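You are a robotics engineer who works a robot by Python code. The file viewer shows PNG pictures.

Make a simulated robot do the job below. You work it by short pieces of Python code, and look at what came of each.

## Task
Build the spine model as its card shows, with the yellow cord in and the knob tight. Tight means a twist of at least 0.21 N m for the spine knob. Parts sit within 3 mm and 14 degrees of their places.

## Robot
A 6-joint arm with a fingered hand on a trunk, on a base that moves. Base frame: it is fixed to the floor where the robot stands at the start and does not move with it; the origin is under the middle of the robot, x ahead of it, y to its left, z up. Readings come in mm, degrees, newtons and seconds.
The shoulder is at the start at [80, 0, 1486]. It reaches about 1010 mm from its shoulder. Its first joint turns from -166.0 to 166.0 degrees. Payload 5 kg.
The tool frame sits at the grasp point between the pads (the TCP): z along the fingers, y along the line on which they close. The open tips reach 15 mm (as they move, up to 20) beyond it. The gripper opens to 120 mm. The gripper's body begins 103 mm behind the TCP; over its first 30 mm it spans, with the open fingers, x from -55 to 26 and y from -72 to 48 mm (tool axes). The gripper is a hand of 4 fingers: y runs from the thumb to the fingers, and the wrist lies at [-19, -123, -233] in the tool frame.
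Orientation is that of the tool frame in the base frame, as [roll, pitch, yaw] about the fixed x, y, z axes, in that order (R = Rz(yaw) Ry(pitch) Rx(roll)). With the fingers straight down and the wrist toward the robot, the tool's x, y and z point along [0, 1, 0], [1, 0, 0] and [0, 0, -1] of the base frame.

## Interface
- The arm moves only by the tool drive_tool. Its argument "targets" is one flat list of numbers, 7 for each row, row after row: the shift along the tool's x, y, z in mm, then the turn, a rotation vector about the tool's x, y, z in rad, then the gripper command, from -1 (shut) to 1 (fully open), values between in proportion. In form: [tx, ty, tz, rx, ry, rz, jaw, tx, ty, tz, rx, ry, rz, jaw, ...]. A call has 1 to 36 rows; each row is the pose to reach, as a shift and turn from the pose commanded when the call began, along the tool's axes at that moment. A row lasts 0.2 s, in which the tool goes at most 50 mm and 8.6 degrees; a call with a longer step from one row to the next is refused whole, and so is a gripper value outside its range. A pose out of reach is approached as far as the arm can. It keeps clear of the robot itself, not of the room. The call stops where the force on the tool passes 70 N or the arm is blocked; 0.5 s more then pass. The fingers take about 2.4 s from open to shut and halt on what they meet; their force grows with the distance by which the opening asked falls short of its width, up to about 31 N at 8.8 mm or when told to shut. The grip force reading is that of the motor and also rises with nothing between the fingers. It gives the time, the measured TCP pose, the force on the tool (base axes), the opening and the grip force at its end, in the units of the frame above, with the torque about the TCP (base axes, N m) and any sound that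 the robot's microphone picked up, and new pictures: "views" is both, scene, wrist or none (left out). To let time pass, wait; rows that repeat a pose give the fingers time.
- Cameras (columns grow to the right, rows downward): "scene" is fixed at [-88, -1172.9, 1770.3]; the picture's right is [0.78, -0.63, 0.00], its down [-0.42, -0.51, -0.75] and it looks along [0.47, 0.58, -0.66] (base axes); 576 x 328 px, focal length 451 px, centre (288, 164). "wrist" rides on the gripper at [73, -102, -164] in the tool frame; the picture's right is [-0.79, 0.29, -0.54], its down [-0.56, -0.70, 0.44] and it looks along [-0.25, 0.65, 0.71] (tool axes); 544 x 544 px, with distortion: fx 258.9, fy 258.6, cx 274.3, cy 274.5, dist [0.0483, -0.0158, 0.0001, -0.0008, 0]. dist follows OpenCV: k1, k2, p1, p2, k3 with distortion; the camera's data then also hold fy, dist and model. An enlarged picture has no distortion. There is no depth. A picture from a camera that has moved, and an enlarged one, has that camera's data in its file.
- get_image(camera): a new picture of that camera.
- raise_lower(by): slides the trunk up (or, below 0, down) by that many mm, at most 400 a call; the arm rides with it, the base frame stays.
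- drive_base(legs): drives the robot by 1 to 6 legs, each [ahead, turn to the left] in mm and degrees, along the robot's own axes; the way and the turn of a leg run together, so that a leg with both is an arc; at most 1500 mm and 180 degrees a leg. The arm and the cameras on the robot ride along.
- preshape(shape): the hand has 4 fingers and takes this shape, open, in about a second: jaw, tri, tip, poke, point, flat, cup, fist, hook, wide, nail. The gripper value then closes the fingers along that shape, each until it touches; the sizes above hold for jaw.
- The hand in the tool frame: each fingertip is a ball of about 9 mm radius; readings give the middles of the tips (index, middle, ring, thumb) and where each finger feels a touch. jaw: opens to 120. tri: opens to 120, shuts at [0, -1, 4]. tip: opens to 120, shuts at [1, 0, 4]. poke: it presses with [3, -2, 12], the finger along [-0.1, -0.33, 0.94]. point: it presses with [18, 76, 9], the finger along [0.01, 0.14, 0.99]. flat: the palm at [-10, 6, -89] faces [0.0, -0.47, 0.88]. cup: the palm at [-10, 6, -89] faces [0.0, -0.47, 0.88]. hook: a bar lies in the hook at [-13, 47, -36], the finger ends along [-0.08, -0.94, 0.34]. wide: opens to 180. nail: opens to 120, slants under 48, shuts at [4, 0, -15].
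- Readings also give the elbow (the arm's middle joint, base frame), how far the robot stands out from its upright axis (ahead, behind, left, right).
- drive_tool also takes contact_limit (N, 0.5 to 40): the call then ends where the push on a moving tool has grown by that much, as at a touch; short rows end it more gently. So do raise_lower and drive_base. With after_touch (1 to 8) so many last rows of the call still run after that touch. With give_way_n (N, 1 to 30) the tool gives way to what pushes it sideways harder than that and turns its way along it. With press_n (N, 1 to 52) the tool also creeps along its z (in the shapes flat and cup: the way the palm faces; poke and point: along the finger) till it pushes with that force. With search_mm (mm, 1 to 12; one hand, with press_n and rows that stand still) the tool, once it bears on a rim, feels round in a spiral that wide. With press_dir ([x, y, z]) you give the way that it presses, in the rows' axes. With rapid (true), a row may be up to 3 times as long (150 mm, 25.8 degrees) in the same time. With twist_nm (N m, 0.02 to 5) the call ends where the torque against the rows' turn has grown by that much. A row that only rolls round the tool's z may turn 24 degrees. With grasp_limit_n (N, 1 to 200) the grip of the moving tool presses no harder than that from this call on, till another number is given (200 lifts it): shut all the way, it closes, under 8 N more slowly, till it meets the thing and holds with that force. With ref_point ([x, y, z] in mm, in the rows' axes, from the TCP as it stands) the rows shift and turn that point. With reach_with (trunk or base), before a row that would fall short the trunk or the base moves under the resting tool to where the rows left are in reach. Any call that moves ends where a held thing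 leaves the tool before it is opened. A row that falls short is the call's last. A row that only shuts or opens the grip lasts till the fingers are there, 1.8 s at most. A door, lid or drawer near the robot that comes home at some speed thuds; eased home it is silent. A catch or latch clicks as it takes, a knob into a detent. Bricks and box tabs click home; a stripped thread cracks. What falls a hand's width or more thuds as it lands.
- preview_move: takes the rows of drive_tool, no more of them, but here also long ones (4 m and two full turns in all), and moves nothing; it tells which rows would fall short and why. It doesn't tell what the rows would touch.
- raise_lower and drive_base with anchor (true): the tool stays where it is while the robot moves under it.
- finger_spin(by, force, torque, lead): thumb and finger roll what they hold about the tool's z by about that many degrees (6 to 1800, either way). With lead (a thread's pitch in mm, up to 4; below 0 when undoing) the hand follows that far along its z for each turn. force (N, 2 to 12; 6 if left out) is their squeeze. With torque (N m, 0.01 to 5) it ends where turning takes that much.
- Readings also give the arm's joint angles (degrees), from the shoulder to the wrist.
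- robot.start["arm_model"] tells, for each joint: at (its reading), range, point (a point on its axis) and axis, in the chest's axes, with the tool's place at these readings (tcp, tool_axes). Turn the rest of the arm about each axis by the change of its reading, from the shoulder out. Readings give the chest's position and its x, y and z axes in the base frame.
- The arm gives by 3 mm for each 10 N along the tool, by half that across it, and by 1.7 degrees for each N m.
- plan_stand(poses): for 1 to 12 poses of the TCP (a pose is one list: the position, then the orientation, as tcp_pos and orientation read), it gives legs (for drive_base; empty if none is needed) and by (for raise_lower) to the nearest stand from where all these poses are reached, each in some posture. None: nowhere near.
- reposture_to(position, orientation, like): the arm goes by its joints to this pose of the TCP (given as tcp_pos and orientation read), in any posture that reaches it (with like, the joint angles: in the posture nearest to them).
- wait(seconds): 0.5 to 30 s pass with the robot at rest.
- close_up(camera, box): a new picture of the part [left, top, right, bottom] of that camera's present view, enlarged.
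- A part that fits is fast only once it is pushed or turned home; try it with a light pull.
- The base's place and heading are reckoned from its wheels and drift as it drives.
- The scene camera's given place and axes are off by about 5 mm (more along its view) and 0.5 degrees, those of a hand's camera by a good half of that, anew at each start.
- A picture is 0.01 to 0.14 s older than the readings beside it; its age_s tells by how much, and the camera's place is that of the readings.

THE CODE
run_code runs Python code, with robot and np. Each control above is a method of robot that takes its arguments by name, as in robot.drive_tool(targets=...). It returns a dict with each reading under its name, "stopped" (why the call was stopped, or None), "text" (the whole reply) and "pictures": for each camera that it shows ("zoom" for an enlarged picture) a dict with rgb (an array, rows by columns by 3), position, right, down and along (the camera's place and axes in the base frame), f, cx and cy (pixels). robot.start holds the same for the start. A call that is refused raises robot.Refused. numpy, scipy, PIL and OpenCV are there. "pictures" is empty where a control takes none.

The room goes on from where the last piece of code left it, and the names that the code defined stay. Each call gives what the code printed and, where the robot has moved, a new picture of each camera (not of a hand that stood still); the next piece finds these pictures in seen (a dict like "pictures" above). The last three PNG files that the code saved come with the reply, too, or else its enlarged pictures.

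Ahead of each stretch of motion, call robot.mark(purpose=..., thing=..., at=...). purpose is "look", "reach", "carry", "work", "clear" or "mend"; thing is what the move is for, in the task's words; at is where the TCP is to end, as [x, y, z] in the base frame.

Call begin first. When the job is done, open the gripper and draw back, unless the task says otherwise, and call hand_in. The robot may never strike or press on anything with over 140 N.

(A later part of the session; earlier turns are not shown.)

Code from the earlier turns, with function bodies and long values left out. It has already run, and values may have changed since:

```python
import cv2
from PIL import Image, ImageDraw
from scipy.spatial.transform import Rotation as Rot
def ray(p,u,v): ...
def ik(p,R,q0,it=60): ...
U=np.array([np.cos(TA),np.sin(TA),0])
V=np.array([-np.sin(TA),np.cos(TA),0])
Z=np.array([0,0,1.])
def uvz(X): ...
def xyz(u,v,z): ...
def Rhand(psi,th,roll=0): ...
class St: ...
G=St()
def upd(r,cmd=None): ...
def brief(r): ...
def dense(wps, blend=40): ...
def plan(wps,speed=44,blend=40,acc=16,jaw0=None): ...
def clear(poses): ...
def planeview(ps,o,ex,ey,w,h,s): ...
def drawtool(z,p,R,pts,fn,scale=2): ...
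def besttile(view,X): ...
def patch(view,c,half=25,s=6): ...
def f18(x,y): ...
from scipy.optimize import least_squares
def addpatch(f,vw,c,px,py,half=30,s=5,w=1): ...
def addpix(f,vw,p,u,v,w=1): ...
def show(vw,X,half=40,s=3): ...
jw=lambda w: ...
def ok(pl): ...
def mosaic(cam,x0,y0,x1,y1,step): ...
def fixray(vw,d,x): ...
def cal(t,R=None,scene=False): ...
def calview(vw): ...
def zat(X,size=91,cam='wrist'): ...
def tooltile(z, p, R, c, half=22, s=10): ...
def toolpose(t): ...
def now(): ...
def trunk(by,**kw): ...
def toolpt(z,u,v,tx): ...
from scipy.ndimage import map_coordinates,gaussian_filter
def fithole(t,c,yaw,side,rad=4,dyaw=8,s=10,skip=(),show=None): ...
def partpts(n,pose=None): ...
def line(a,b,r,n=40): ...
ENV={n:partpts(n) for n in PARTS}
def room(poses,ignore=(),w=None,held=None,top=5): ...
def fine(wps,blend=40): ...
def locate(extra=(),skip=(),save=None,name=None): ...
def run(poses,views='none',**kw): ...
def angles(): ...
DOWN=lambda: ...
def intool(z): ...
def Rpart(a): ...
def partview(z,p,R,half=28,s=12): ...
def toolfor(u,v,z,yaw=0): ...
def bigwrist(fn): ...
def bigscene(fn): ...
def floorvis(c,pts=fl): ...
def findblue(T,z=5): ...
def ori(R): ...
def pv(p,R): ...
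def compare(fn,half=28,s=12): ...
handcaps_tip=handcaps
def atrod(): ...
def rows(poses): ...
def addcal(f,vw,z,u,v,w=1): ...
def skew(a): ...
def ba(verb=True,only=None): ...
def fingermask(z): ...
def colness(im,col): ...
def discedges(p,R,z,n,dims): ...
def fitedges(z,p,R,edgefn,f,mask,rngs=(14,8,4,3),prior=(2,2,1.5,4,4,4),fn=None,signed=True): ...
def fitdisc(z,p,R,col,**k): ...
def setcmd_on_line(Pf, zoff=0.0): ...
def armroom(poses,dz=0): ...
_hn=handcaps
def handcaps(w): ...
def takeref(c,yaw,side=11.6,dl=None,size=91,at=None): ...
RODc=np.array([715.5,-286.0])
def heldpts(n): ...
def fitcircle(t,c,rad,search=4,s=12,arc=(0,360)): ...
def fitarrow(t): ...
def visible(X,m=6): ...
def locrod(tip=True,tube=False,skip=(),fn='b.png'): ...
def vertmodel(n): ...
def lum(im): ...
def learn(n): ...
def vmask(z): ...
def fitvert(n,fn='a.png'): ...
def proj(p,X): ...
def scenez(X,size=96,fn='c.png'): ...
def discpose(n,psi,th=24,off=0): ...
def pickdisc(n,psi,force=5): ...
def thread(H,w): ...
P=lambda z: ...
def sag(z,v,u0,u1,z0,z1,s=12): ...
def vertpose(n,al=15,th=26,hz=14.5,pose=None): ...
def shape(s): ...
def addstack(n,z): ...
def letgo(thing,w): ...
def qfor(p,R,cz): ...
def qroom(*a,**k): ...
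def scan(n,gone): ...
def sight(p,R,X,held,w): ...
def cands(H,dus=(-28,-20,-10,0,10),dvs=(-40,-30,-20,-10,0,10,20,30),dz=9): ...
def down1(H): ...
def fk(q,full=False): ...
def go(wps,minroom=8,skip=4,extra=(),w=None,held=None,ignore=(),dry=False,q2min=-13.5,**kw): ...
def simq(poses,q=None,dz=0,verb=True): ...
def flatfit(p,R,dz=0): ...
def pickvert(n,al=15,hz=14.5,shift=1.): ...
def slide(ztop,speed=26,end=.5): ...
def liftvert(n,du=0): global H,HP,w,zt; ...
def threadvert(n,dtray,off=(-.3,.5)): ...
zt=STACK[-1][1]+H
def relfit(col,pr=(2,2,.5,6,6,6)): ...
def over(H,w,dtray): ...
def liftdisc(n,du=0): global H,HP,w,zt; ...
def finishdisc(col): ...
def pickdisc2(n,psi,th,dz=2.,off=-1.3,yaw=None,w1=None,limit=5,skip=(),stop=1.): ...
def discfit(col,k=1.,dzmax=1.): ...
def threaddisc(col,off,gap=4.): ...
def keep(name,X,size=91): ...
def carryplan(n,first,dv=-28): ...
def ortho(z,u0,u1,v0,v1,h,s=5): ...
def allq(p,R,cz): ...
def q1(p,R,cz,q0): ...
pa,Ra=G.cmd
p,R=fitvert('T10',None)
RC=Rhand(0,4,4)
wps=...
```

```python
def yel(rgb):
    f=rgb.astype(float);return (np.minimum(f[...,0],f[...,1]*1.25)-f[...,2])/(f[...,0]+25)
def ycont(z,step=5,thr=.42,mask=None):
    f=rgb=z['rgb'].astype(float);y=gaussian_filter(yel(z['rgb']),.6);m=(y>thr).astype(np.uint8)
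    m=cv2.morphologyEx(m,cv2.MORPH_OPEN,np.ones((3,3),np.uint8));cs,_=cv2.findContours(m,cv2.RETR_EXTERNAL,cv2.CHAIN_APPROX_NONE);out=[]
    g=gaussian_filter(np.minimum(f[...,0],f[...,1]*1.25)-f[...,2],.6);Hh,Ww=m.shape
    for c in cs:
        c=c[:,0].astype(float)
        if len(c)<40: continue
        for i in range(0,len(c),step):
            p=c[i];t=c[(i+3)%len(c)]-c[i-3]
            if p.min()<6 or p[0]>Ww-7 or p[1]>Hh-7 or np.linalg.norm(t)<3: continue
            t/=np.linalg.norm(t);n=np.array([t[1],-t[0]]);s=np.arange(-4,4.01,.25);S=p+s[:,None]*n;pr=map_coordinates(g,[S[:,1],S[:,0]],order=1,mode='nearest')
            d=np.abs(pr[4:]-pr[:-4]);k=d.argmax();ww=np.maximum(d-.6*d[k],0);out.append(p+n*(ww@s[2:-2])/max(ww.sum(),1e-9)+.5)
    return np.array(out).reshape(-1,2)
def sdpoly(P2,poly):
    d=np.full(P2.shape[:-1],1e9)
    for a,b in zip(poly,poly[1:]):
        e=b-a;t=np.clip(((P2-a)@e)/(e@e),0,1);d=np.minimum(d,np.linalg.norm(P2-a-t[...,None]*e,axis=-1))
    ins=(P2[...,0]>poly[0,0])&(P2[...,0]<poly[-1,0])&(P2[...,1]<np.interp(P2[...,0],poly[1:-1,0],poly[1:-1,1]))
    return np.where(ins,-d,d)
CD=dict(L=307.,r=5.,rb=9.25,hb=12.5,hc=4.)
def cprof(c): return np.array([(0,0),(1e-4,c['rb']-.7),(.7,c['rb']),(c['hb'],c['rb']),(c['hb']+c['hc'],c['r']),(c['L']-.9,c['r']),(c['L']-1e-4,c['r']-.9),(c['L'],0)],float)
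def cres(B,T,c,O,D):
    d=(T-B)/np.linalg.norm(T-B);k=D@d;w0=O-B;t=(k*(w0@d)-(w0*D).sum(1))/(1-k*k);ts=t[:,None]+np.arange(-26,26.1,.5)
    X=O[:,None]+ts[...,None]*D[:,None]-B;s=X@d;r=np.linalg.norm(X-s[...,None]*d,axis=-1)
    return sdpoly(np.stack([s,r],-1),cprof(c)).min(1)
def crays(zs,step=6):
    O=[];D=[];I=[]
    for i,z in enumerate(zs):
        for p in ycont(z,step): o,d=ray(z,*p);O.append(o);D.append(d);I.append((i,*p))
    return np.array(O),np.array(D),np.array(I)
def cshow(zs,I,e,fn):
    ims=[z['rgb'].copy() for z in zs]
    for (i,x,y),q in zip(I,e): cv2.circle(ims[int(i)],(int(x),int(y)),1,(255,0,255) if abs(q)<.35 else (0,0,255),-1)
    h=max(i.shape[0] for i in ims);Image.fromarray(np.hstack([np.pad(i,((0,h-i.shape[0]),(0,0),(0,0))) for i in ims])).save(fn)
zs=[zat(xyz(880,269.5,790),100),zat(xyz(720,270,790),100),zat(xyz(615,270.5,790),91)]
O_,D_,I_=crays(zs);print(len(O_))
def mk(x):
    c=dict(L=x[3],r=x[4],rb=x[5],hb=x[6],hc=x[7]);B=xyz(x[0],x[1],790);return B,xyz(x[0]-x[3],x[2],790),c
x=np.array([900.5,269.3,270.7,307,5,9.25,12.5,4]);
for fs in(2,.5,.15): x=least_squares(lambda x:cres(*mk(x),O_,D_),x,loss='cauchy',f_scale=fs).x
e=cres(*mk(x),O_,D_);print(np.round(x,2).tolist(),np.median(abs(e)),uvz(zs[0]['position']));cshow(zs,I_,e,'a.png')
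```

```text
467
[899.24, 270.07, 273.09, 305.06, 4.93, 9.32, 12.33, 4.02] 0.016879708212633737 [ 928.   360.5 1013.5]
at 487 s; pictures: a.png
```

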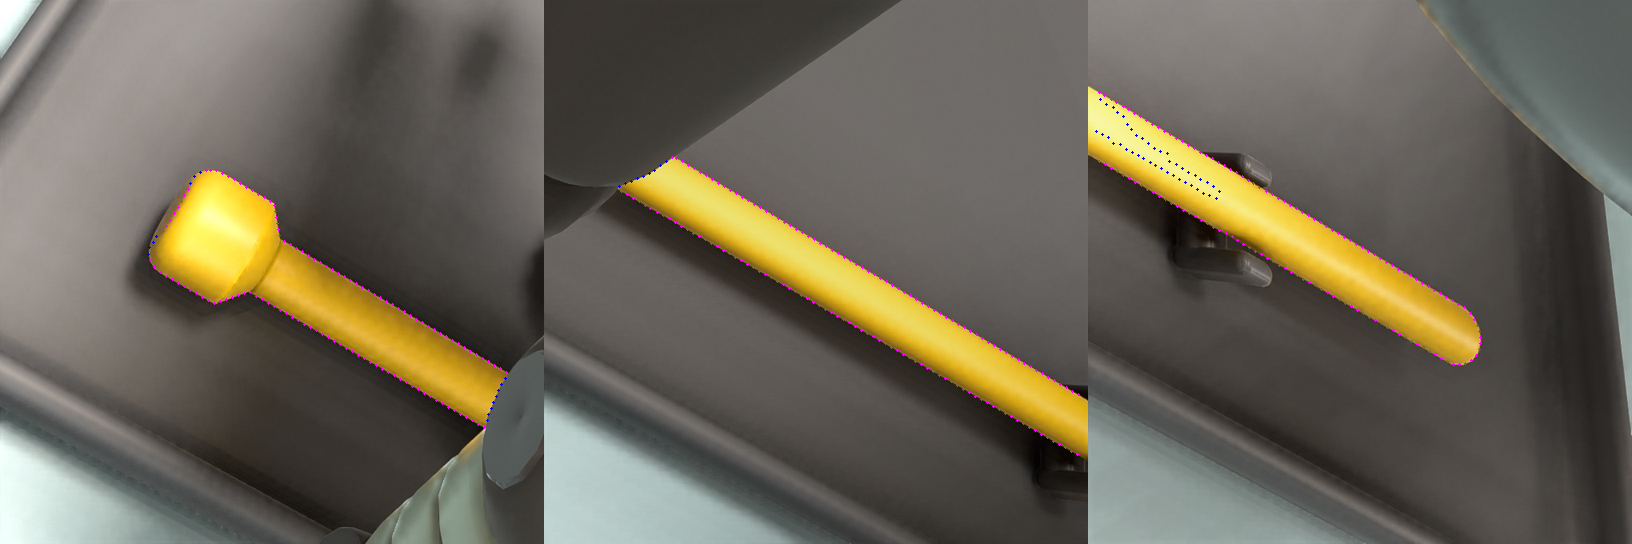

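```python
CD.update(L=307.5,r=4.97,rb=9.4,hb=12.4,hc=4.05)
def fitcord(zs,B0,T0,fn=None,step=6,prior=3.):
    O_,D_,I_=crays(zs,step);d0=(T0-B0)/np.linalg.norm(T0-B0);e1=np.cross(d0,[.3,.5,.8]);e1/=np.linalg.norm(e1);e2=np.cross(d0,e1)
    def mk(x): B=B0+x[:3];d=d0+(e1*x[3]+e2*x[4])/300;return B,B+d/np.linalg.norm(d)*CD['L'],CD
    x=np.zeros(5)
    for fs in(2,.5,.15): x=least_squares(lambda x:np.r_[cres(*mk(x),O_,D_),x/prior*.1],x,loss='cauchy',f_scale=fs).x
    e=cres(*mk(x),O_,D_);B,T,_=mk(x);print('cord bead',uvz(B),'tip',uvz(T),'med',round(float(np.median(abs(e))),3),'n',len(e))
    if fn: cshow(zs,I_,e,fn)
    return B,T
B_,T_=fitcord(zs,xyz(899,269.4,788.2),xyz(591.5,272.4,788.2))
dl=xyz(900,269.4,790)-B_;G.dl=dl;G.wp=G.tp+dl;print(uvz(dl),uvz(G.wp))
CB,CT=B_+dl,T_+dl;cd=(CB-CT)/CD['L']
def handcaps_tri(w):
    yi=w/2+9.2;yt=-(w/2+9.2);k=np.clip((w-44)/72,0,1)
    I=[(12,yi,4.8,9),(12,yi+8-10*k,-14,10.5),(12,max(yi+16-25*k,36),-38,11.5),(14,35,-85,14)]
    M=[(-12.4,yi,4.9,9),(-12.6,yi+8-10*k,-14,10.5),(-13,max(yi+16-25*k,36),-40,11.5),(-14,38,-82,13)]
    T=[(0,yt,3.6,9.5),(0,yt-12+11*k,-20-4*k,12),(0,yt-16+20*k,-56,15),(0,-45,-110,26)]
    Rg_=[(-42,31,-87,13),(-38,35,-38,11),(-35,2,-46,10),(-32,-8,-65,9)];C=[]
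    for nm,ch in(('index',I),('thumb',T),('middle',M),('ring',Rg_)):
        for a,b in zip(ch,ch[1:]): C+=[(nm,np.array(a)+(np.array(b)-np.array(a))*t) for t in np.linspace(0,1,6)]
    C+=[('palm',np.array([x,y,z,20.])) for x in(-40,-15,9) for y,z in((28,-95),(0,-108),(-28,-124),(-50,-140))]
    C+=[('wrist',np.array([-19,-81,-177,50.])),('wrist',np.array([-19,-123,-233,60.])),('cam',np.array([73,-102,-164,38.]))]
    return [c[0] for c in C],np.array([c[1] for c in C])
def handcaps(w): return handcaps_tri(w) if G.shape=='tri' else handcaps_tip(w) if G.shape=='tip' else _hn(w)
print(uvz(ENV['rim'][:,:3].max(0)),ENV['rim'].shape,ENV['rim'][:2])
E=ENV['rim'];uvE=np.c_[E[:,:3]@U,E[:,:3]@V];print(uvE.min(0),uvE.max(0))
us=np.arange(545,932,3.);vs_=np.arange(-152,304,3.)
ENV['rim']=np.array([[*xyz(u,v,783),2.6] for u in us for v in(-152,302.5)]+[[*xyz(u,v,783),2.6] for v in vs_ for u in(545,931)])
ENV['cord']=np.array([[*(CB-cd*s),5.] for s in np.arange(16,304,2.)]+[[*(CB-cd*s),9.4] for s in(5,7.5)])
ENV['forks']=np.array([[*xyz(u,v,z),2.] for u in(645,648,651,823,826,829) for v in(263,278.5) for z in(780,785,790.5)])
RC=Rhand(-.65,4,3);pg=CB-cd*34.8-RC@np.array([0,0,4.]);print(uvz(pg))
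G.cmd=(G.wp.copy(),G.cmd[1]);h0=(G.wp-pg)[2];Ra=G.cmd[1]
hs=h0*np.array([.96,.89,.81,.73,.65,.57,.49,.41,.33,.25,.17,.09,.03,0]);ws=[110,100,90,80,70,60,50,40,30,22,22,22,22,22]
from scipy.spatial.transform import Slerp
sl=Slerp([0,1],Rot.from_matrix([Ra,RC]))
pl=[(pg+Z*h+(G.wp-pg-Z*h0)*max(0,1-(i+1)/8),sl(min(1,(i+1)/8)).as_matrix(),jw(w_)) for i,(h,w_) in enumerate(zip(hs,ws))]
lag=[(p,R,jw(w_)) for (p,R,j),w_ in zip(pl,[120,120]+ws[:-2])]
print(room(pl),room(lag));simq(pl);print(ok(pl))
for t in((12,20,4.8),(-12.4,20,4.9),(0,-20,3.8)): print(uvz(pg+RC@np.array(t)))
```

```text
cord bead [899.  269.3 788.2] tip [591.5 272.4 788.2] med 0.017 n 467
[1.  0.1 1.8] [867.4 270.1 841.4]
[884.5 415.6 782.5] (480, 4) [[ 458.4 -331.6  782.5    3.5]
 [ 461.5 -332.8  782.5    3.5]]
[ 545. -152.] [931. 290.]
[864.9 269.5 794. ]
room [('rim', (3.1, 'thumb', 13)), ('cord', (5.7, 'thumb', 13)), ('knob', (13.1, 'middle', 13)), ('forks', (16.1, 'middle', 11))]
room [('rim', (3.1, 'thumb', 13)), ('cord', (5.7, 'thumb', 13)), ('knob', (13.1, 'middle', 13)), ('forks', (16.1, 'middle', 11))]
3.1 3.1
rows 14 ikerr 0.0001 maxstep 0.9 min [ -31.1   50.4    0.    36.8  -31.9 -109.7  114.5] max [ -30.8   51.5    0.    46.9  -31.2 -102.8  119.9] end [ -31.1   51.5    0.    36.8  -31.2 -102.8  119.9]
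True
[877.  249.6 789. ]
[852.7 250.  787.2]
[865.4 289.7 791.2]
at 489 s; pictures: scene, wrist
```

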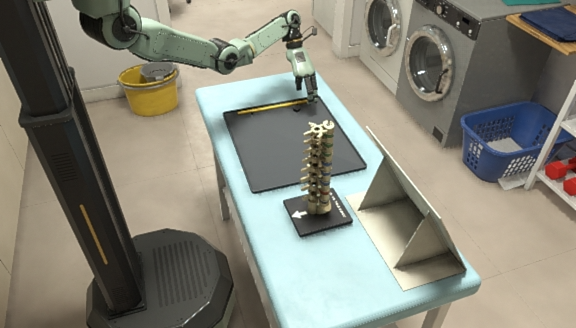

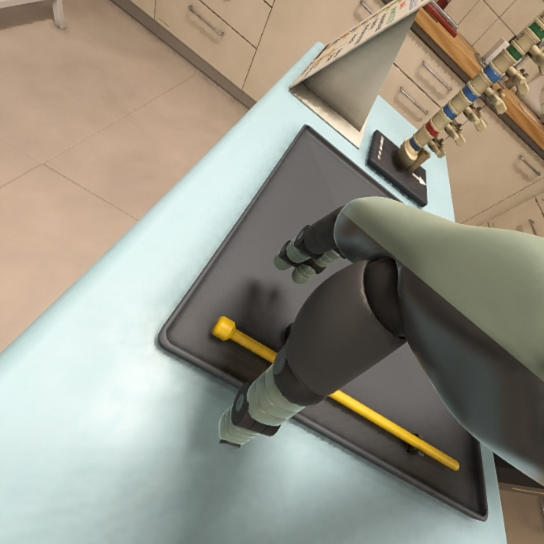

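```python
pl=[(p,R,jw(20) if j<jw(23) else j) for p,R,j in pl]
robot.mark(purpose='reach',thing='yellow cord',at=list(pg))
r=run(pl,contact_limit=3);now()
def cordintool(fn='a.png',ss=(12,175,290)):
    B0=G.tp+G.tR@G.cB;T0=G.tp+G.tR@G.cT;d=(T0-B0)/CD['L']
    G.zs=[zat(B0+d*s,110 if s<50 else 91) for s in ss];B,T=fitcord(G.zs,B0,T0,fn)
    G.cB=G.tR.T@(B-G.tp);G.cT=G.tR.T@(T-G.tp);d=(G.cT-G.cB)/CD['L']
    print('in tool: bead',G.cB,'tip',G.cT,'at x=12,0,-12',[np.round(G.cB+d*(x-G.cB[0])/d[0],1).tolist() for x in(12,0,-12.4)])
G.cB=G.tR.T@(CB-pg);G.cT=G.tR.T@(CT-pg);cordintool()
scenez(xyz(850,265,800),96,'b.png')
```

```text
t 493.1 uvz [861.3 270.1 794.9] ori [-177.1, -3.5, -21.3] F [0.0, -0.4, 0.6] T [0.01, 0.01, -0.01] w 20.2 gf 0.1 q [-31.2, 51.6, 0.0, 37.0, -31.1, -103.5, 119.7] stopped stopped in row 14: the force on the tool changed by as much as was asked; the commanded pose now lies on the row's line, as far along as the tool got
    fingertips: [[11.2, 19.0, 5.7], [-10.7, 18.8, 4.5], [-33.5, -8.3, -66.2], [-0.3, -20.7, 3.8]]
    joints allow a turn about the tool's z of: [10.0, -210.0]
    stopped in row 14: the force on the tool changed by as much as was asked; the commanded pose now lies on the row's line, as far along as the tool got
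cmd [861.3 270.1 794.9] read [861.3 270.1 794.9] cam [861.4 268.9 795. ] rot cam-cmd [-0.06, 0.48, -0.1]
cord bead [898.  269.3 790.5] tip [590.6 274.4 789.8] med 0.019 n 458
in tool: bead [36.3 -0.6  6.9] tip [-270.7   -1.6  -11.3] at x=12,0,-12 [[12.0, -0.7, 5.4], [0.0, -0.7, 4.7], [-12.4, -0.8, 4.0]]
at 493 s; pictures: scene, wrist, a.png, b.png
```

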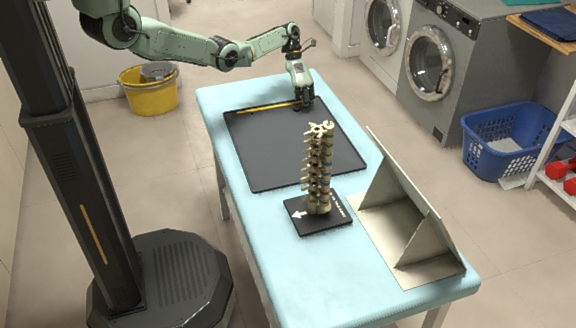

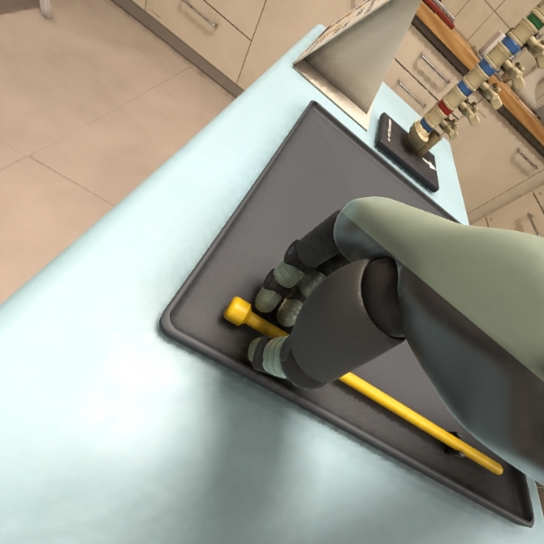

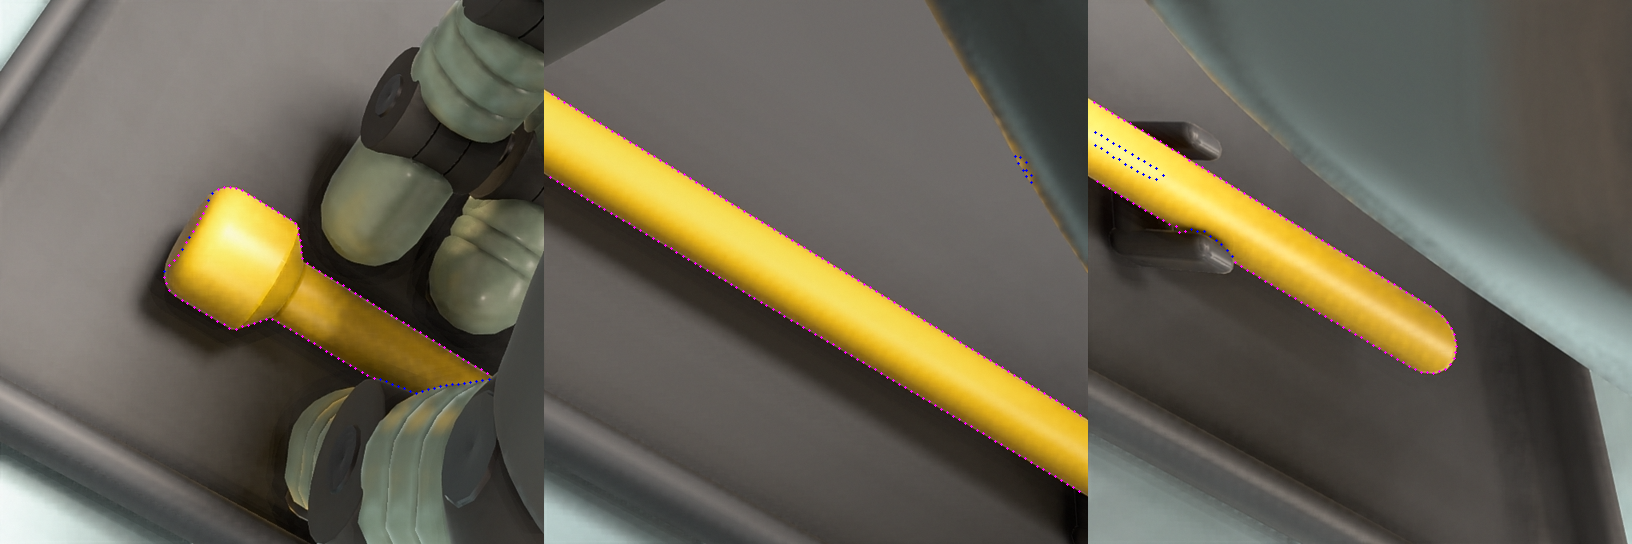

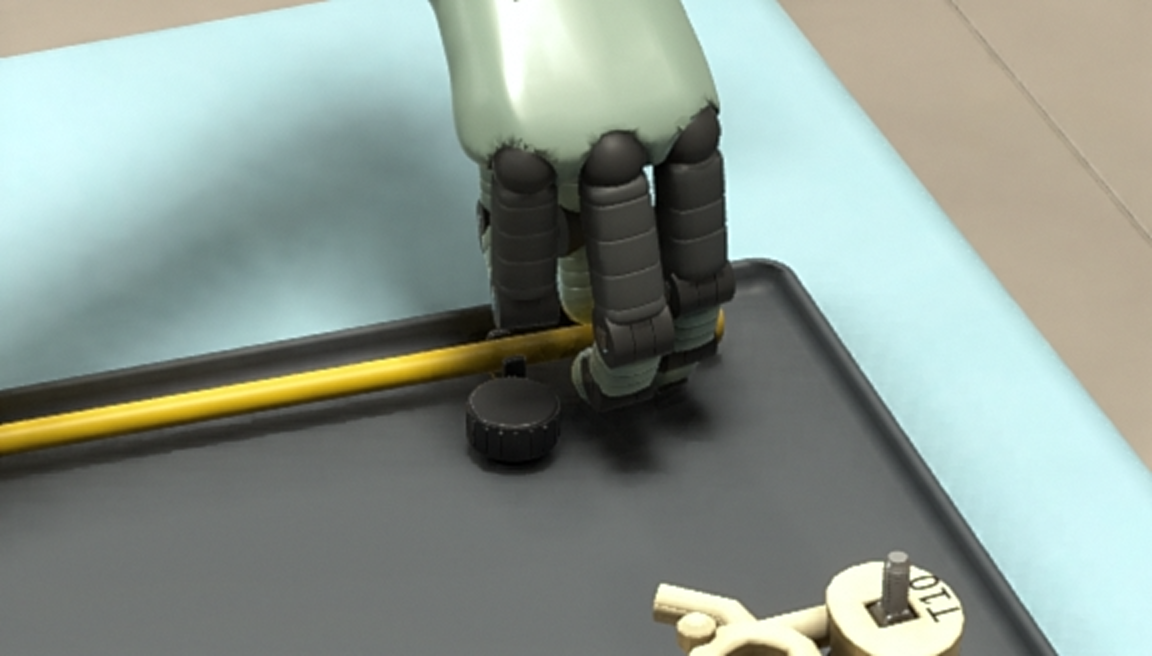

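```python
pa,Ra=G.cmd
r=run([(pa+U*2.6,Ra,jw(16)),(pa+U*2.6,Ra,-1),(pa+U*2.6,Ra,-1)],grasp_limit_n=16);now();cordintool()
scenez(xyz(850,265,800),96,'b.png')
```

```text
t 495.2 uvz [865.8 270.1 794.9] ori [-177.1, -3.5, -21.3] F [0.4, -0.5, 0.2] T [-0.02, -0.02, -0.02] w 3.8 gf 16.2 q [-31.2, 52.8, 0.0, 34.5, -31.0, -102.4, 120.4] stopped None
    mean force: [0.46, 0.21, 0.01]
    fingertips: [[11.1, 9.4, 4.7], [-11.2, 10.8, 4.7], [-32.5, -7.2, -74.3], [-0.1, -12.2, 2.1]]
    touch: [[10.8, 4.1, 6.7], [-12.6, 3.3, 5.0], -, [-0.1, -6.4, 6.7]]
    joints allow a turn about the tool's z of: [0.0, -210.0]
cmd [863.9 270.1 794.9] read [865.8 270.1 794.9] cam [865.4 270.4 795.4] rot cam-cmd [0.01, 0.38, -0.16]
cord bead [898.3 271.3 789.5] tip [590.9 272.3 793.9] med 0.014 n 404
in tool: bead [32.5 -1.   8. ] tip [-274.1    2.2  -15.9] at x=12,0,-12 [[12.0, -0.8, 6.4], [0.0, -0.7, 5.5], [-12.4, -0.6, 4.5]]
at 495 s; pictures: scene, wrist, a.png, b.png
```

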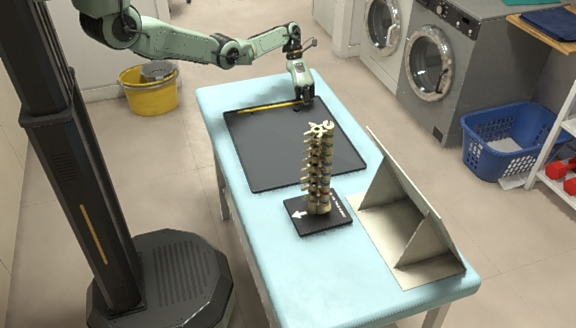

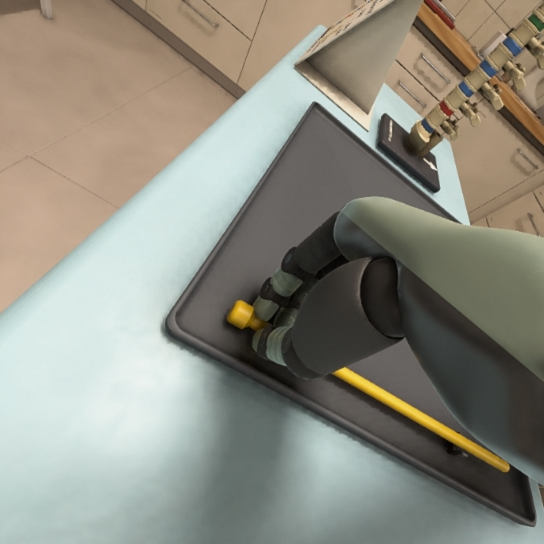

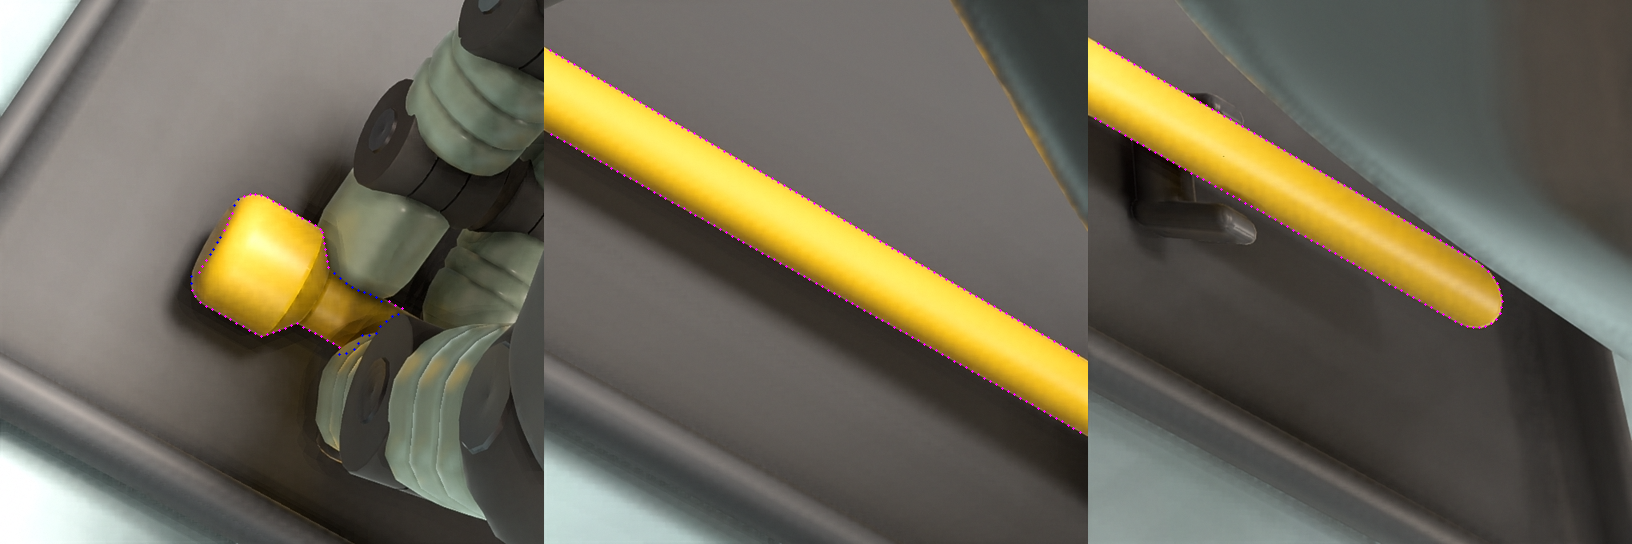

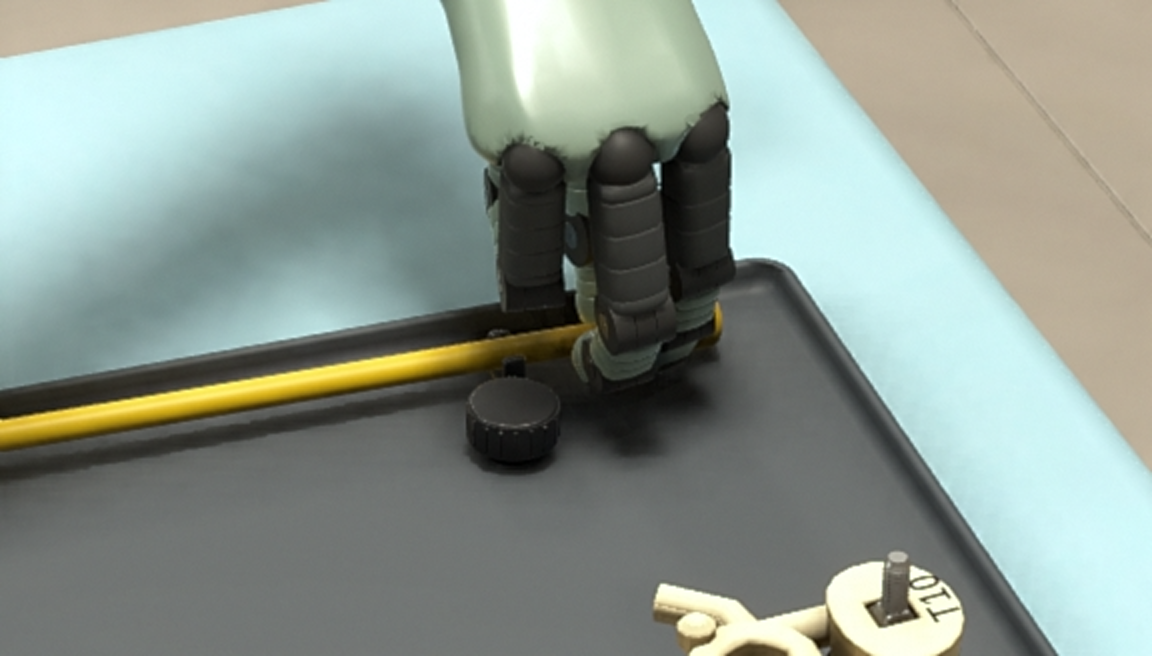

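```python
robot.mark(purpose='carry',thing='yellow cord',at=list(xyz(684,-286,1385)))
pa,Ra=G.cmd
r=run([(pa+Z*h,Ra,-1) for h in(3,8,14,18)]);now();cordintool()
```

```text
t 496.4 uvz [866.8 270.7 813.9] ori [-177.1, -3.5, -21.2] F [0.3, 0.2, -1.0] T [0.0, -0.04, 0.01] w 3.6 gf 15.8 q [-31.1, 52.1, 0.0, 39.1, -31.5, -105.5, 118.2] stopped None
    fingertips: [[11.6, 8.1, 4.9], [-12.6, 9.8, 4.8], [-33.4, -5.2, -78.8], [-0.1, -12.2, 2.1]]
    touch: [[11.2, 3.2, 5.4], [-12.4, 4.6, 6.0], -, [0.4, -5.9, 7.0]]
    joints allow a turn about the tool's z of: [10.0, -210.0]
cmd [863.9 270.1 812.9] read [866.8 270.7 813.9] cam [865.5 269.3 813.9] rot cam-cmd [-0.14, 0.37, -0.08]
cord bead [898.3 271.1 807.6] tip [590.9 262.7 805.6] med 0.023 n 370
in tool: bead [32.3 -1.9  8.5] tip [-274.4   10.6   -9.5] at x=12,0,-12 [[12.0, -1.1, 7.3], [0.0, -0.6, 6.6], [-12.4, -0.1, 5.9]]
at 496 s; pictures: scene, wrist, a.png
```

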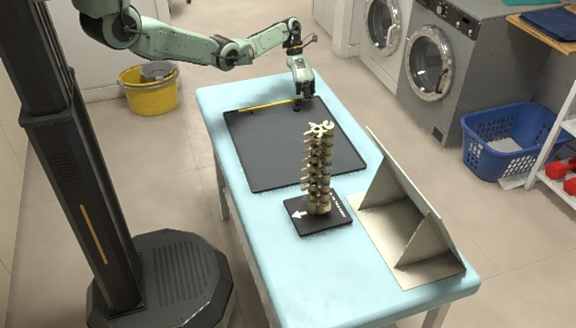

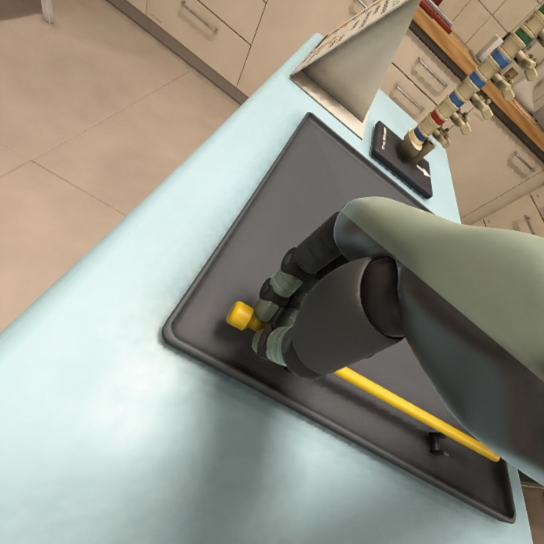

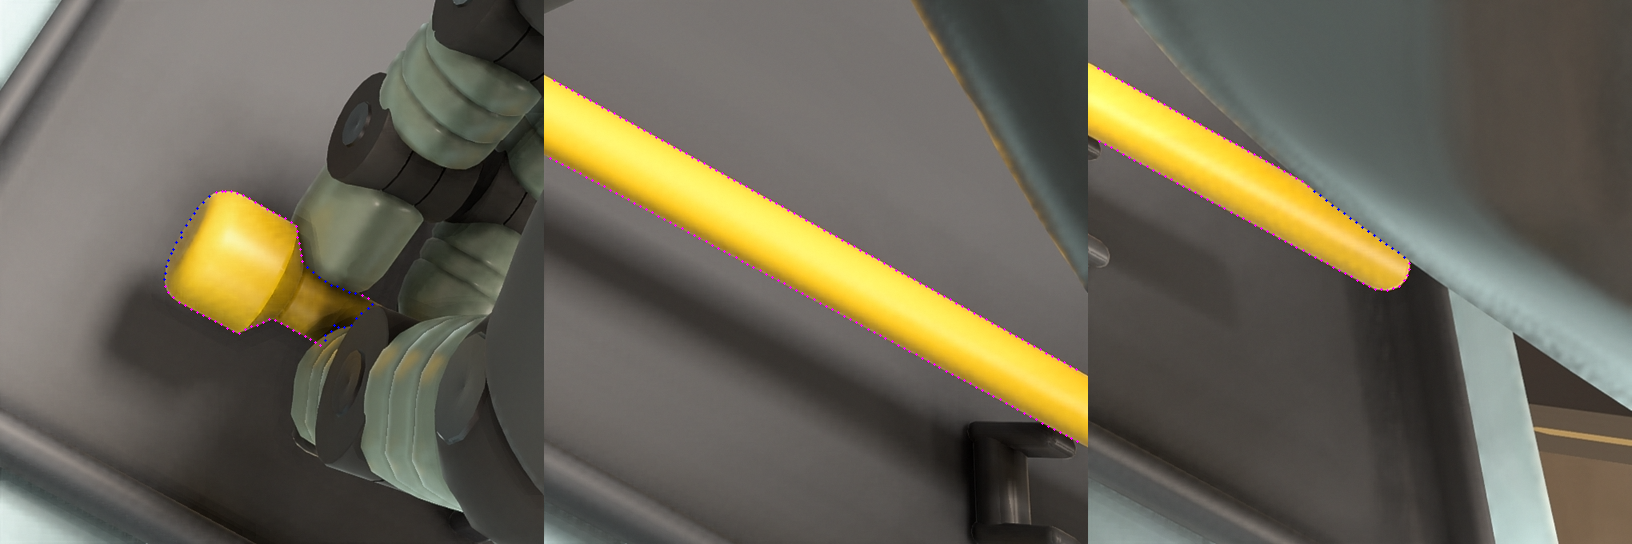

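```python
c0=G.cmd;r=robot.wait(seconds=1.5);upd(r,c0);brief(r);now();cordintool()
scenez(xyz(850,265,815),96,'b.png')
```

```text
t 497.9 uvz [866.8 270.7 813.8] ori [-177.1, -3.5, -21.3] F [0.2, -0.8, -0.9] T [0.01, -0.04, -0.02] w 3.2 gf 15.9 q [-31.1, 52.1, 0.0, 39.0, -31.5, -105.5, 118.2] stopped None
    mean force: [0.01, -0.04, -0.42]
    fingertips: [[11.6, 8.1, 4.9], [-9.3, 10.8, 5.3], [-33.4, -5.2, -78.8], [-0.1, -12.2, 2.1]]
    touch: [[10.3, 3.7, 5.4], [-10.5, 3.9, 5.6], -, [0.8, -6.2, 6.3]]
cmd [863.9 270.1 812.9] read [866.8 270.7 813.8] cam [865.6 269.3 813.9] rot cam-cmd [-0.16, 0.38, -0.09]
cord bead [898.7 271.5 808.2] tip [591.6 257.6 800.3] med 0.028 n 454
in tool: bead [32.7 -2.4  7.9] tip [-274.    16.    -4.5] at x=12,0,-12 [[12.0, -1.2, 7.0], [0.0, -0.4, 6.6], [-12.4, 0.3, 6.1]]
at 498 s; pictures: scene, wrist, a.png, b.png
```

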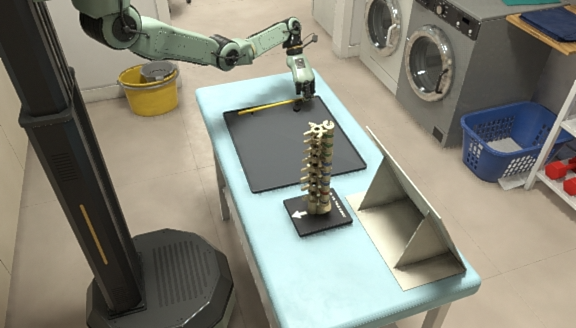

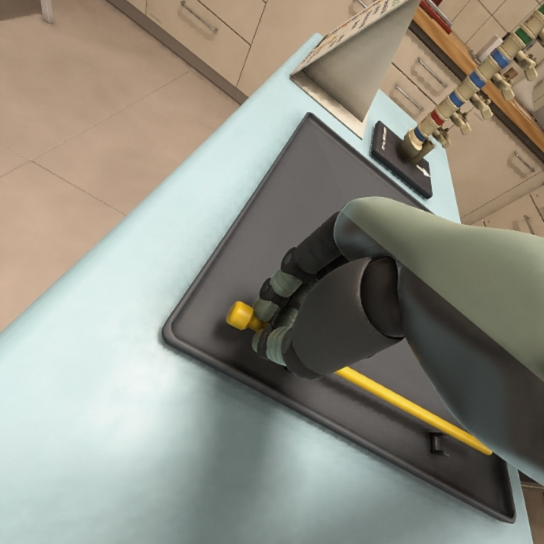

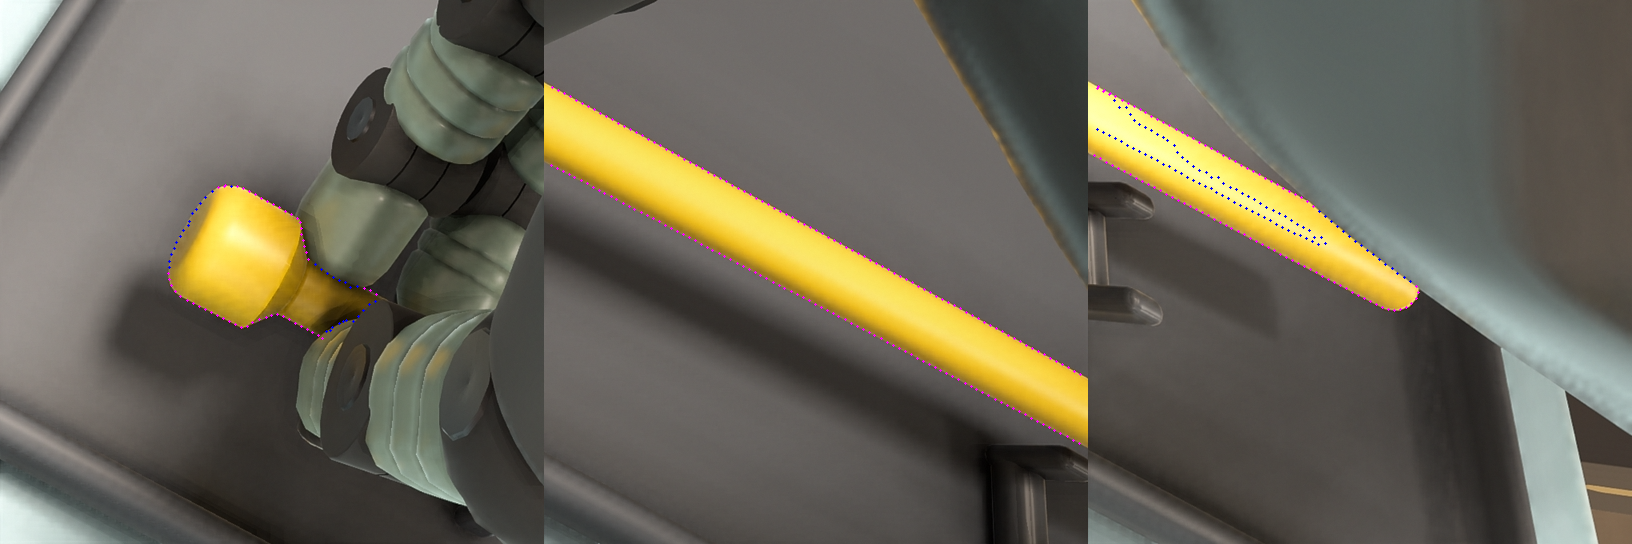

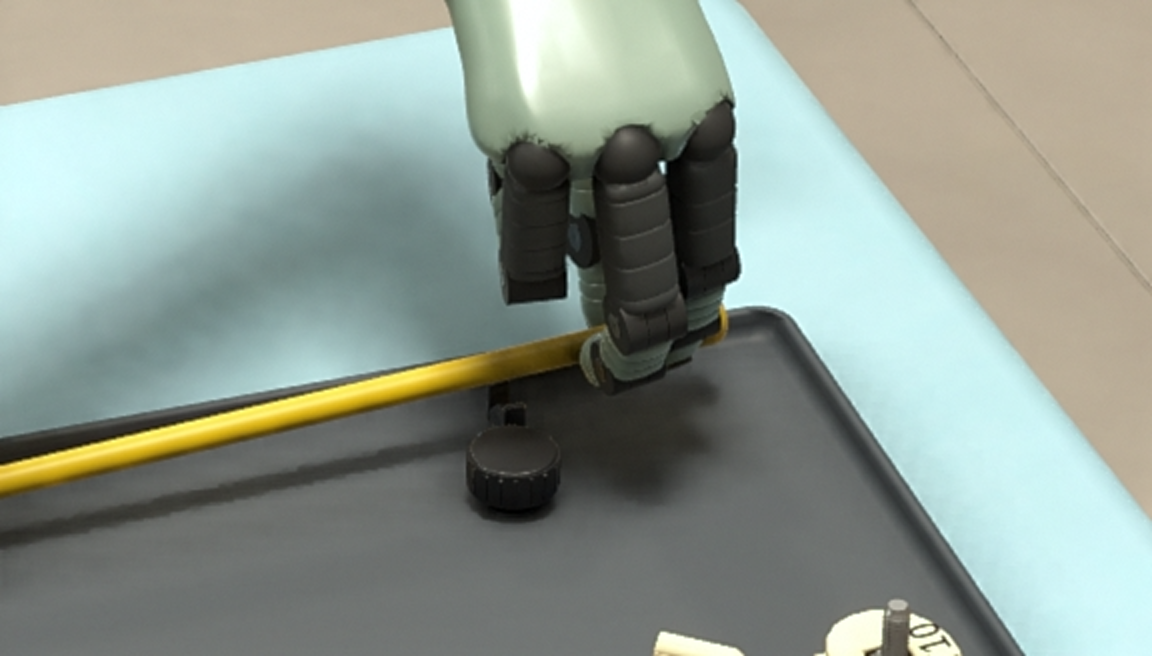

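```python
ENVcord=ENV.pop('cord',None)
def Rcord(psi):
    R=Rhand(psi,90);d=R@(G.cB-G.cT);d/=np.linalg.norm(d);a=np.cross(d,Z);return Rot.from_rotvec(a/np.linalg.norm(a)*np.arcsin(np.linalg.norm(a))).as_matrix()@R
def tipat(u,v,z,psi): R=Rcord(psi);return xyz(u,v,z)-R@G.cT,R
def cordpts(): return np.array([[*(G.cB+(G.cT-G.cB)*t),5.] for t in np.linspace(.05,.99,60)]+[[*(G.cB+(G.cT-G.cB)*.025),10.]])
CAN=np.array([683.3,-286.5])
pa,Ra=G.cmd
pe,Re=tipat(CAN[0]-4,CAN[1]+6,1118,30)
wps=[(pa+Z*30-U*3,Rhand(-1,7,3),-1,12),(xyz(835,255,975),Rhand(0,36,2),-1,60),(xyz(800,185,1150),Rhand(2,76,0),-1,80),(xyz(790,-40,1340),Rcord(10),-1,100),(xyz(735,-200,1405),Rcord(21),-1,50),(pe,Re,-1)]
pl=plan(wps,acc=11);Q=simq(pl);print(np.round(Q).astype(int)[:,[0,1,3,4,5,6]].tolist())
print([np.round(uvz(p+R@G.cT)).astype(int).tolist() for p,R,j in pl])
go(wps,held=cordpts(),w=4,skip=0,minroom=3,dry=True)
dn=[(*tipat(*CAN,z,30),-1) for z in np.linspace(1118,845,8)];simq(dn,q=Q[-1]);room(dn[-1:],w=4);room(dn[-1:],w=40)
print(robot.preview_move(targets=rows(pl+dn[1:]))['text'])
```

```text
rows 26 ikerr 0.0792 maxstep 146.5 min [ -40.5   21.1    0.     0.   -69.7 -114.6   91.9] max [ 62.8  49.4   0.  146.5  56.1 -85.8 117. ] end [ 62.8  43.4   0.  133.9  56.1 -88.7  91.9]
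[[-31, 49, 46, -33, -108, 117], [-32, 47, 54, -35, -111, 116], [-33, 43, 65, -38, -114, 114], [-35, 39, 76, -44, -115, 113], [-36, 36, 85, -49, -114, 113], [-38, 33, 93, -53, -113, 112], [-39, 31, 100, -58, -110, 112], [-40, 28, 106, -62, -107, 112], [-40, 26, 112, -65, -103, 113], [-40, 24, 117, -68, -98, 114], [-39, 22, 122, -70, -93, 114], [-37, 21, 127, -68, -90, 112], [-33, 21, 133, -65, -87, 109], [-28, 22, 137, -59, -86, 105], [-22, 24, 141, -53, -86, 101], [-16, 26, 144, -45, -87, 98], [-9, 29, 146, -37, -88, 95], [-9, 29, 0, -37, -88, 95], [-9, 29, 0, -37, -88, 95], [-9, 29, 0, -37, -88, 95], [-9, 29, 0, -37, -88, 95], [40, 44, 145, 25, -98, 98], [50, 44, 141, 38, -94, 97], [57, 44, 138, 47, -91, 95], [61, 43, 135, 53, -89, 93], [63, 43, 134, 56, -89, 92]]
[[589, 259, 803], [588, 260, 812], [587, 257, 812], [591, 253, 812], [598, 249, 813], [610, 242, 816], [625, 231, 822], [644, 216, 829], [667, 202, 841], [691, 187, 856], [716, 165, 880], [735, 139, 906], [748, 109, 932], [758, 79, 958], [768, 49, 984], [777, 19, 1011], [783, -12, 1036], [784, -45, 1060], [779, -80, 1080], [769, -117, 1098], [756, -155, 1113], [739, -193, 1124], [717, -229, 1125], [698, -255, 1122], [686, -272, 1119], [679, -280, 1118]]
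rows 26 ikerr 0.0792 maxstep 146.5 min [ -40.5   21.1    0.     0.   -69.7 -114.6   91.9] max [ 62.8  49.4   0.  146.5  56.1 -85.8 117. ] end [ 62.8  43.4   0.  133.9  56.1 -88.7  91.9]
arm room [('rim', (-49, 17)), ('stack', (131, 21)), ('forks', (145, 17))]
room [('forks', (5.8, 'held', 0)), ('stack', (21.0, 'held', 82)), ('knob', (21.7, 'held', 0)), ('rod', (25.3, 'held', 81)), ('rim', (26.9, 'thumb', 0))]
NOT RUN: joint guard [49. 47. 43. 39. 36. 33. 31. 28. 26. 24. 22. 21. 21. 22. 24. 26. 29. 29. 29. 29. 29. 44. 44. 44. 43. 43.] [ 46.  54.  65.  76.  85.  93. 100. 106. 112. 117. 122. 127. 133. 137. 141. 144. 146.   0.   0.   0.   0. 145. 141. 138. 135. 134.] [-108. -111. -114. -115. -114. -113. -110. -107. -103.  -98.  -93.  -90.  -87.  -86.  -86.  -87.  -88.  -88.  -88.  -88.  -88.  -98.  -94.  -91.  -89.  -89.]
rows 8 ikerr 0.0 maxstep 6.8 min [ 62.7   7.    0.  124.1  55.9 -88.1  50.8] max [ 62.7  43.6   0.  133.8  65.8 -65.2  91. ] end [ 62.7   7.    0.  124.1  65.8 -65.2  50.8]
room [('stack', (1.0, 'middle', 0)), ('rod', (15.9, 'middle', 0)), ('card', (164.0, 'middle', 0))]
room [('stack', (8.3, 'middle', 0)), ('rod', (18.2, 'middle', 0)), ('card', (155.3, 'middle', 0))]
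would fall short: row 18, 19, 20, 21, 22, 23, 24, 25, 26, 27, 28, 29, 30, 31, 32, 33 (row 18: joint 3 at its end (1 is at the shoulder); short by 21.0 mm and 1.0 degrees; another posture of the arm reaches the last pose; with reach_with the robot looks for a place from which the rows are in reach)
fingertips at the last pose, as now bent (base frame): [[544.0, -517.0, 1132.0], [545.0, -517.0, 1111.0], [461.0, -514.0, 1086.0], [539.0, -495.0, 1122.0]]
at 498 s; pictures: scene, wrist
```

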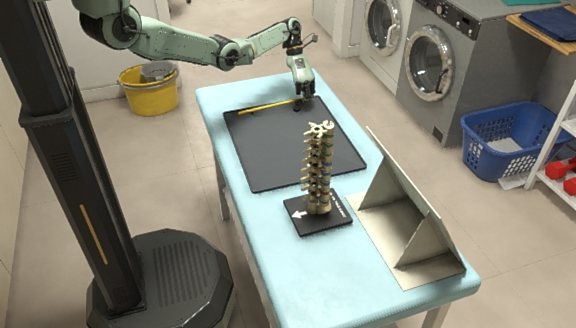

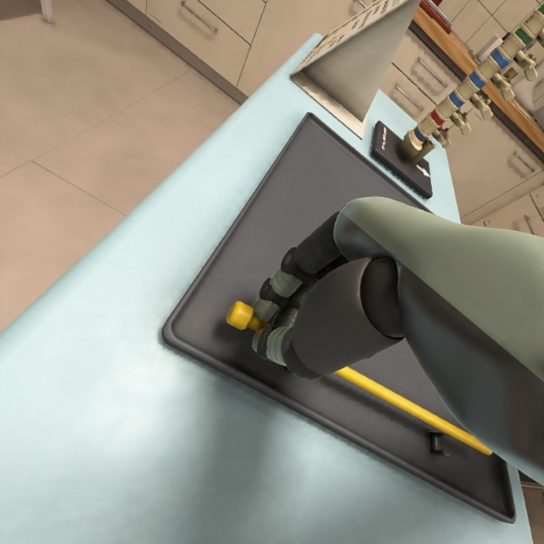

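```python
wps=[(pa+Z*26-U*3,Rhand(1,7,3),-1,12),(xyz(850,240,965),Rhand(16,34,4),-1,60),(xyz(850,165,1150),Rhand(24,74,0),-1,80),(xyz(865,-10,1330),Rcord(30),-1,100),(xyz(790,-190,1408),Rcord(30),-1,60),(pe,Re,-1)]
pl=plan(wps,acc=11);Q=simq(pl);print(np.round(Q).astype(int)[:,[0,1,3,4,5,6]].tolist())
print([np.round(uvz(p+R@G.cT)).astype(int).tolist() for p,R,j in pl])
go(wps,held=cordpts(),w=4,skip=0,minroom=3,dry=True)
print(robot.preview_move(targets=rows(pl+dn[1:]))['text'])
```

```text
rows 27 ikerr 0.0001 maxstep 12.6 min [ -32.8   19.4    0.    47.   -43.2 -111.4   91.9] max [ 62.8  48.9   0.  137.6  56.1 -77.4 116.1] end [ 62.8  43.4   0.  133.9  56.1 -88.7  91.9]
[[-32, 49, 47, -33, -108, 116], [-32, 45, 57, -35, -111, 113], [-32, 41, 69, -38, -111, 109], [-33, 36, 81, -40, -110, 105], [-33, 32, 92, -42, -108, 101], [-33, 29, 101, -43, -105, 99], [-32, 26, 108, -43, -101, 98], [-31, 24, 115, -43, -97, 97], [-30, 22, 120, -42, -92, 98], [-28, 20, 124, -41, -87, 98], [-25, 19, 128, -38, -82, 98], [-21, 19, 132, -34, -79, 97], [-16, 21, 134, -28, -77, 96], [-10, 23, 136, -21, -78, 94], [-5, 26, 137, -14, -78, 93], [1, 29, 137, -7, -79, 93], [7, 32, 138, -1, -81, 93], [13, 35, 138, 6, -83, 93], [19, 37, 137, 13, -85, 93], [26, 40, 137, 19, -87, 93], [32, 43, 136, 26, -89, 94], [39, 45, 135, 32, -90, 94], [46, 45, 135, 39, -90, 94], [53, 44, 135, 46, -90, 94], [58, 44, 135, 51, -89, 93], [61, 44, 134, 54, -89, 92], [63, 43, 134, 56, -89, 92]]
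[[589, 255, 802], [589, 247, 809], [592, 231, 809], [600, 211, 809], [612, 191, 811], [629, 175, 814], [649, 161, 820], [674, 149, 828], [701, 139, 839], [731, 130, 854], [762, 118, 877], [788, 102, 903], [807, 83, 931], [822, 62, 959], [837, 41, 987], [848, 18, 1015], [853, -9, 1041], [851, -40, 1065], [842, -74, 1084], [827, -110, 1101], [811, -147, 1116], [790, -182, 1126], [761, -213, 1128], [729, -240, 1125], [704, -260, 1121], [688, -274, 1119], [679, -280, 1118]]
rows 27 ikerr 0.0001 maxstep 12.6 min [ -32.8   19.4    0.    47.   -43.2 -111.4   91.9] max [ 62.8  48.9   0.  137.6  56.1 -77.4 116.1] end [ 62.8  43.4   0.  133.9  56.1 -88.7  91.9]
arm room [('stack', (111, 21)), ('rim', (126, 14)), ('rod', (155, 21))]
room [('forks', (5.8, 'held', 0)), ('rod', (20.4, 'held', 83)), ('stack', (21.0, 'held', 85)), ('knob', (21.4, 'held', 0)), ('rim', (26.9, 'thumb', 0))]
dry ok
every row is in reach
fingertips at the last pose, as now bent (base frame): [[544.0, -517.0, 1132.0], [545.0, -517.0, 1111.0], [461.0, -514.0, 1086.0], [539.0, -495.0, 1122.0]]
at 498 s; pictures: scene, wrist
```

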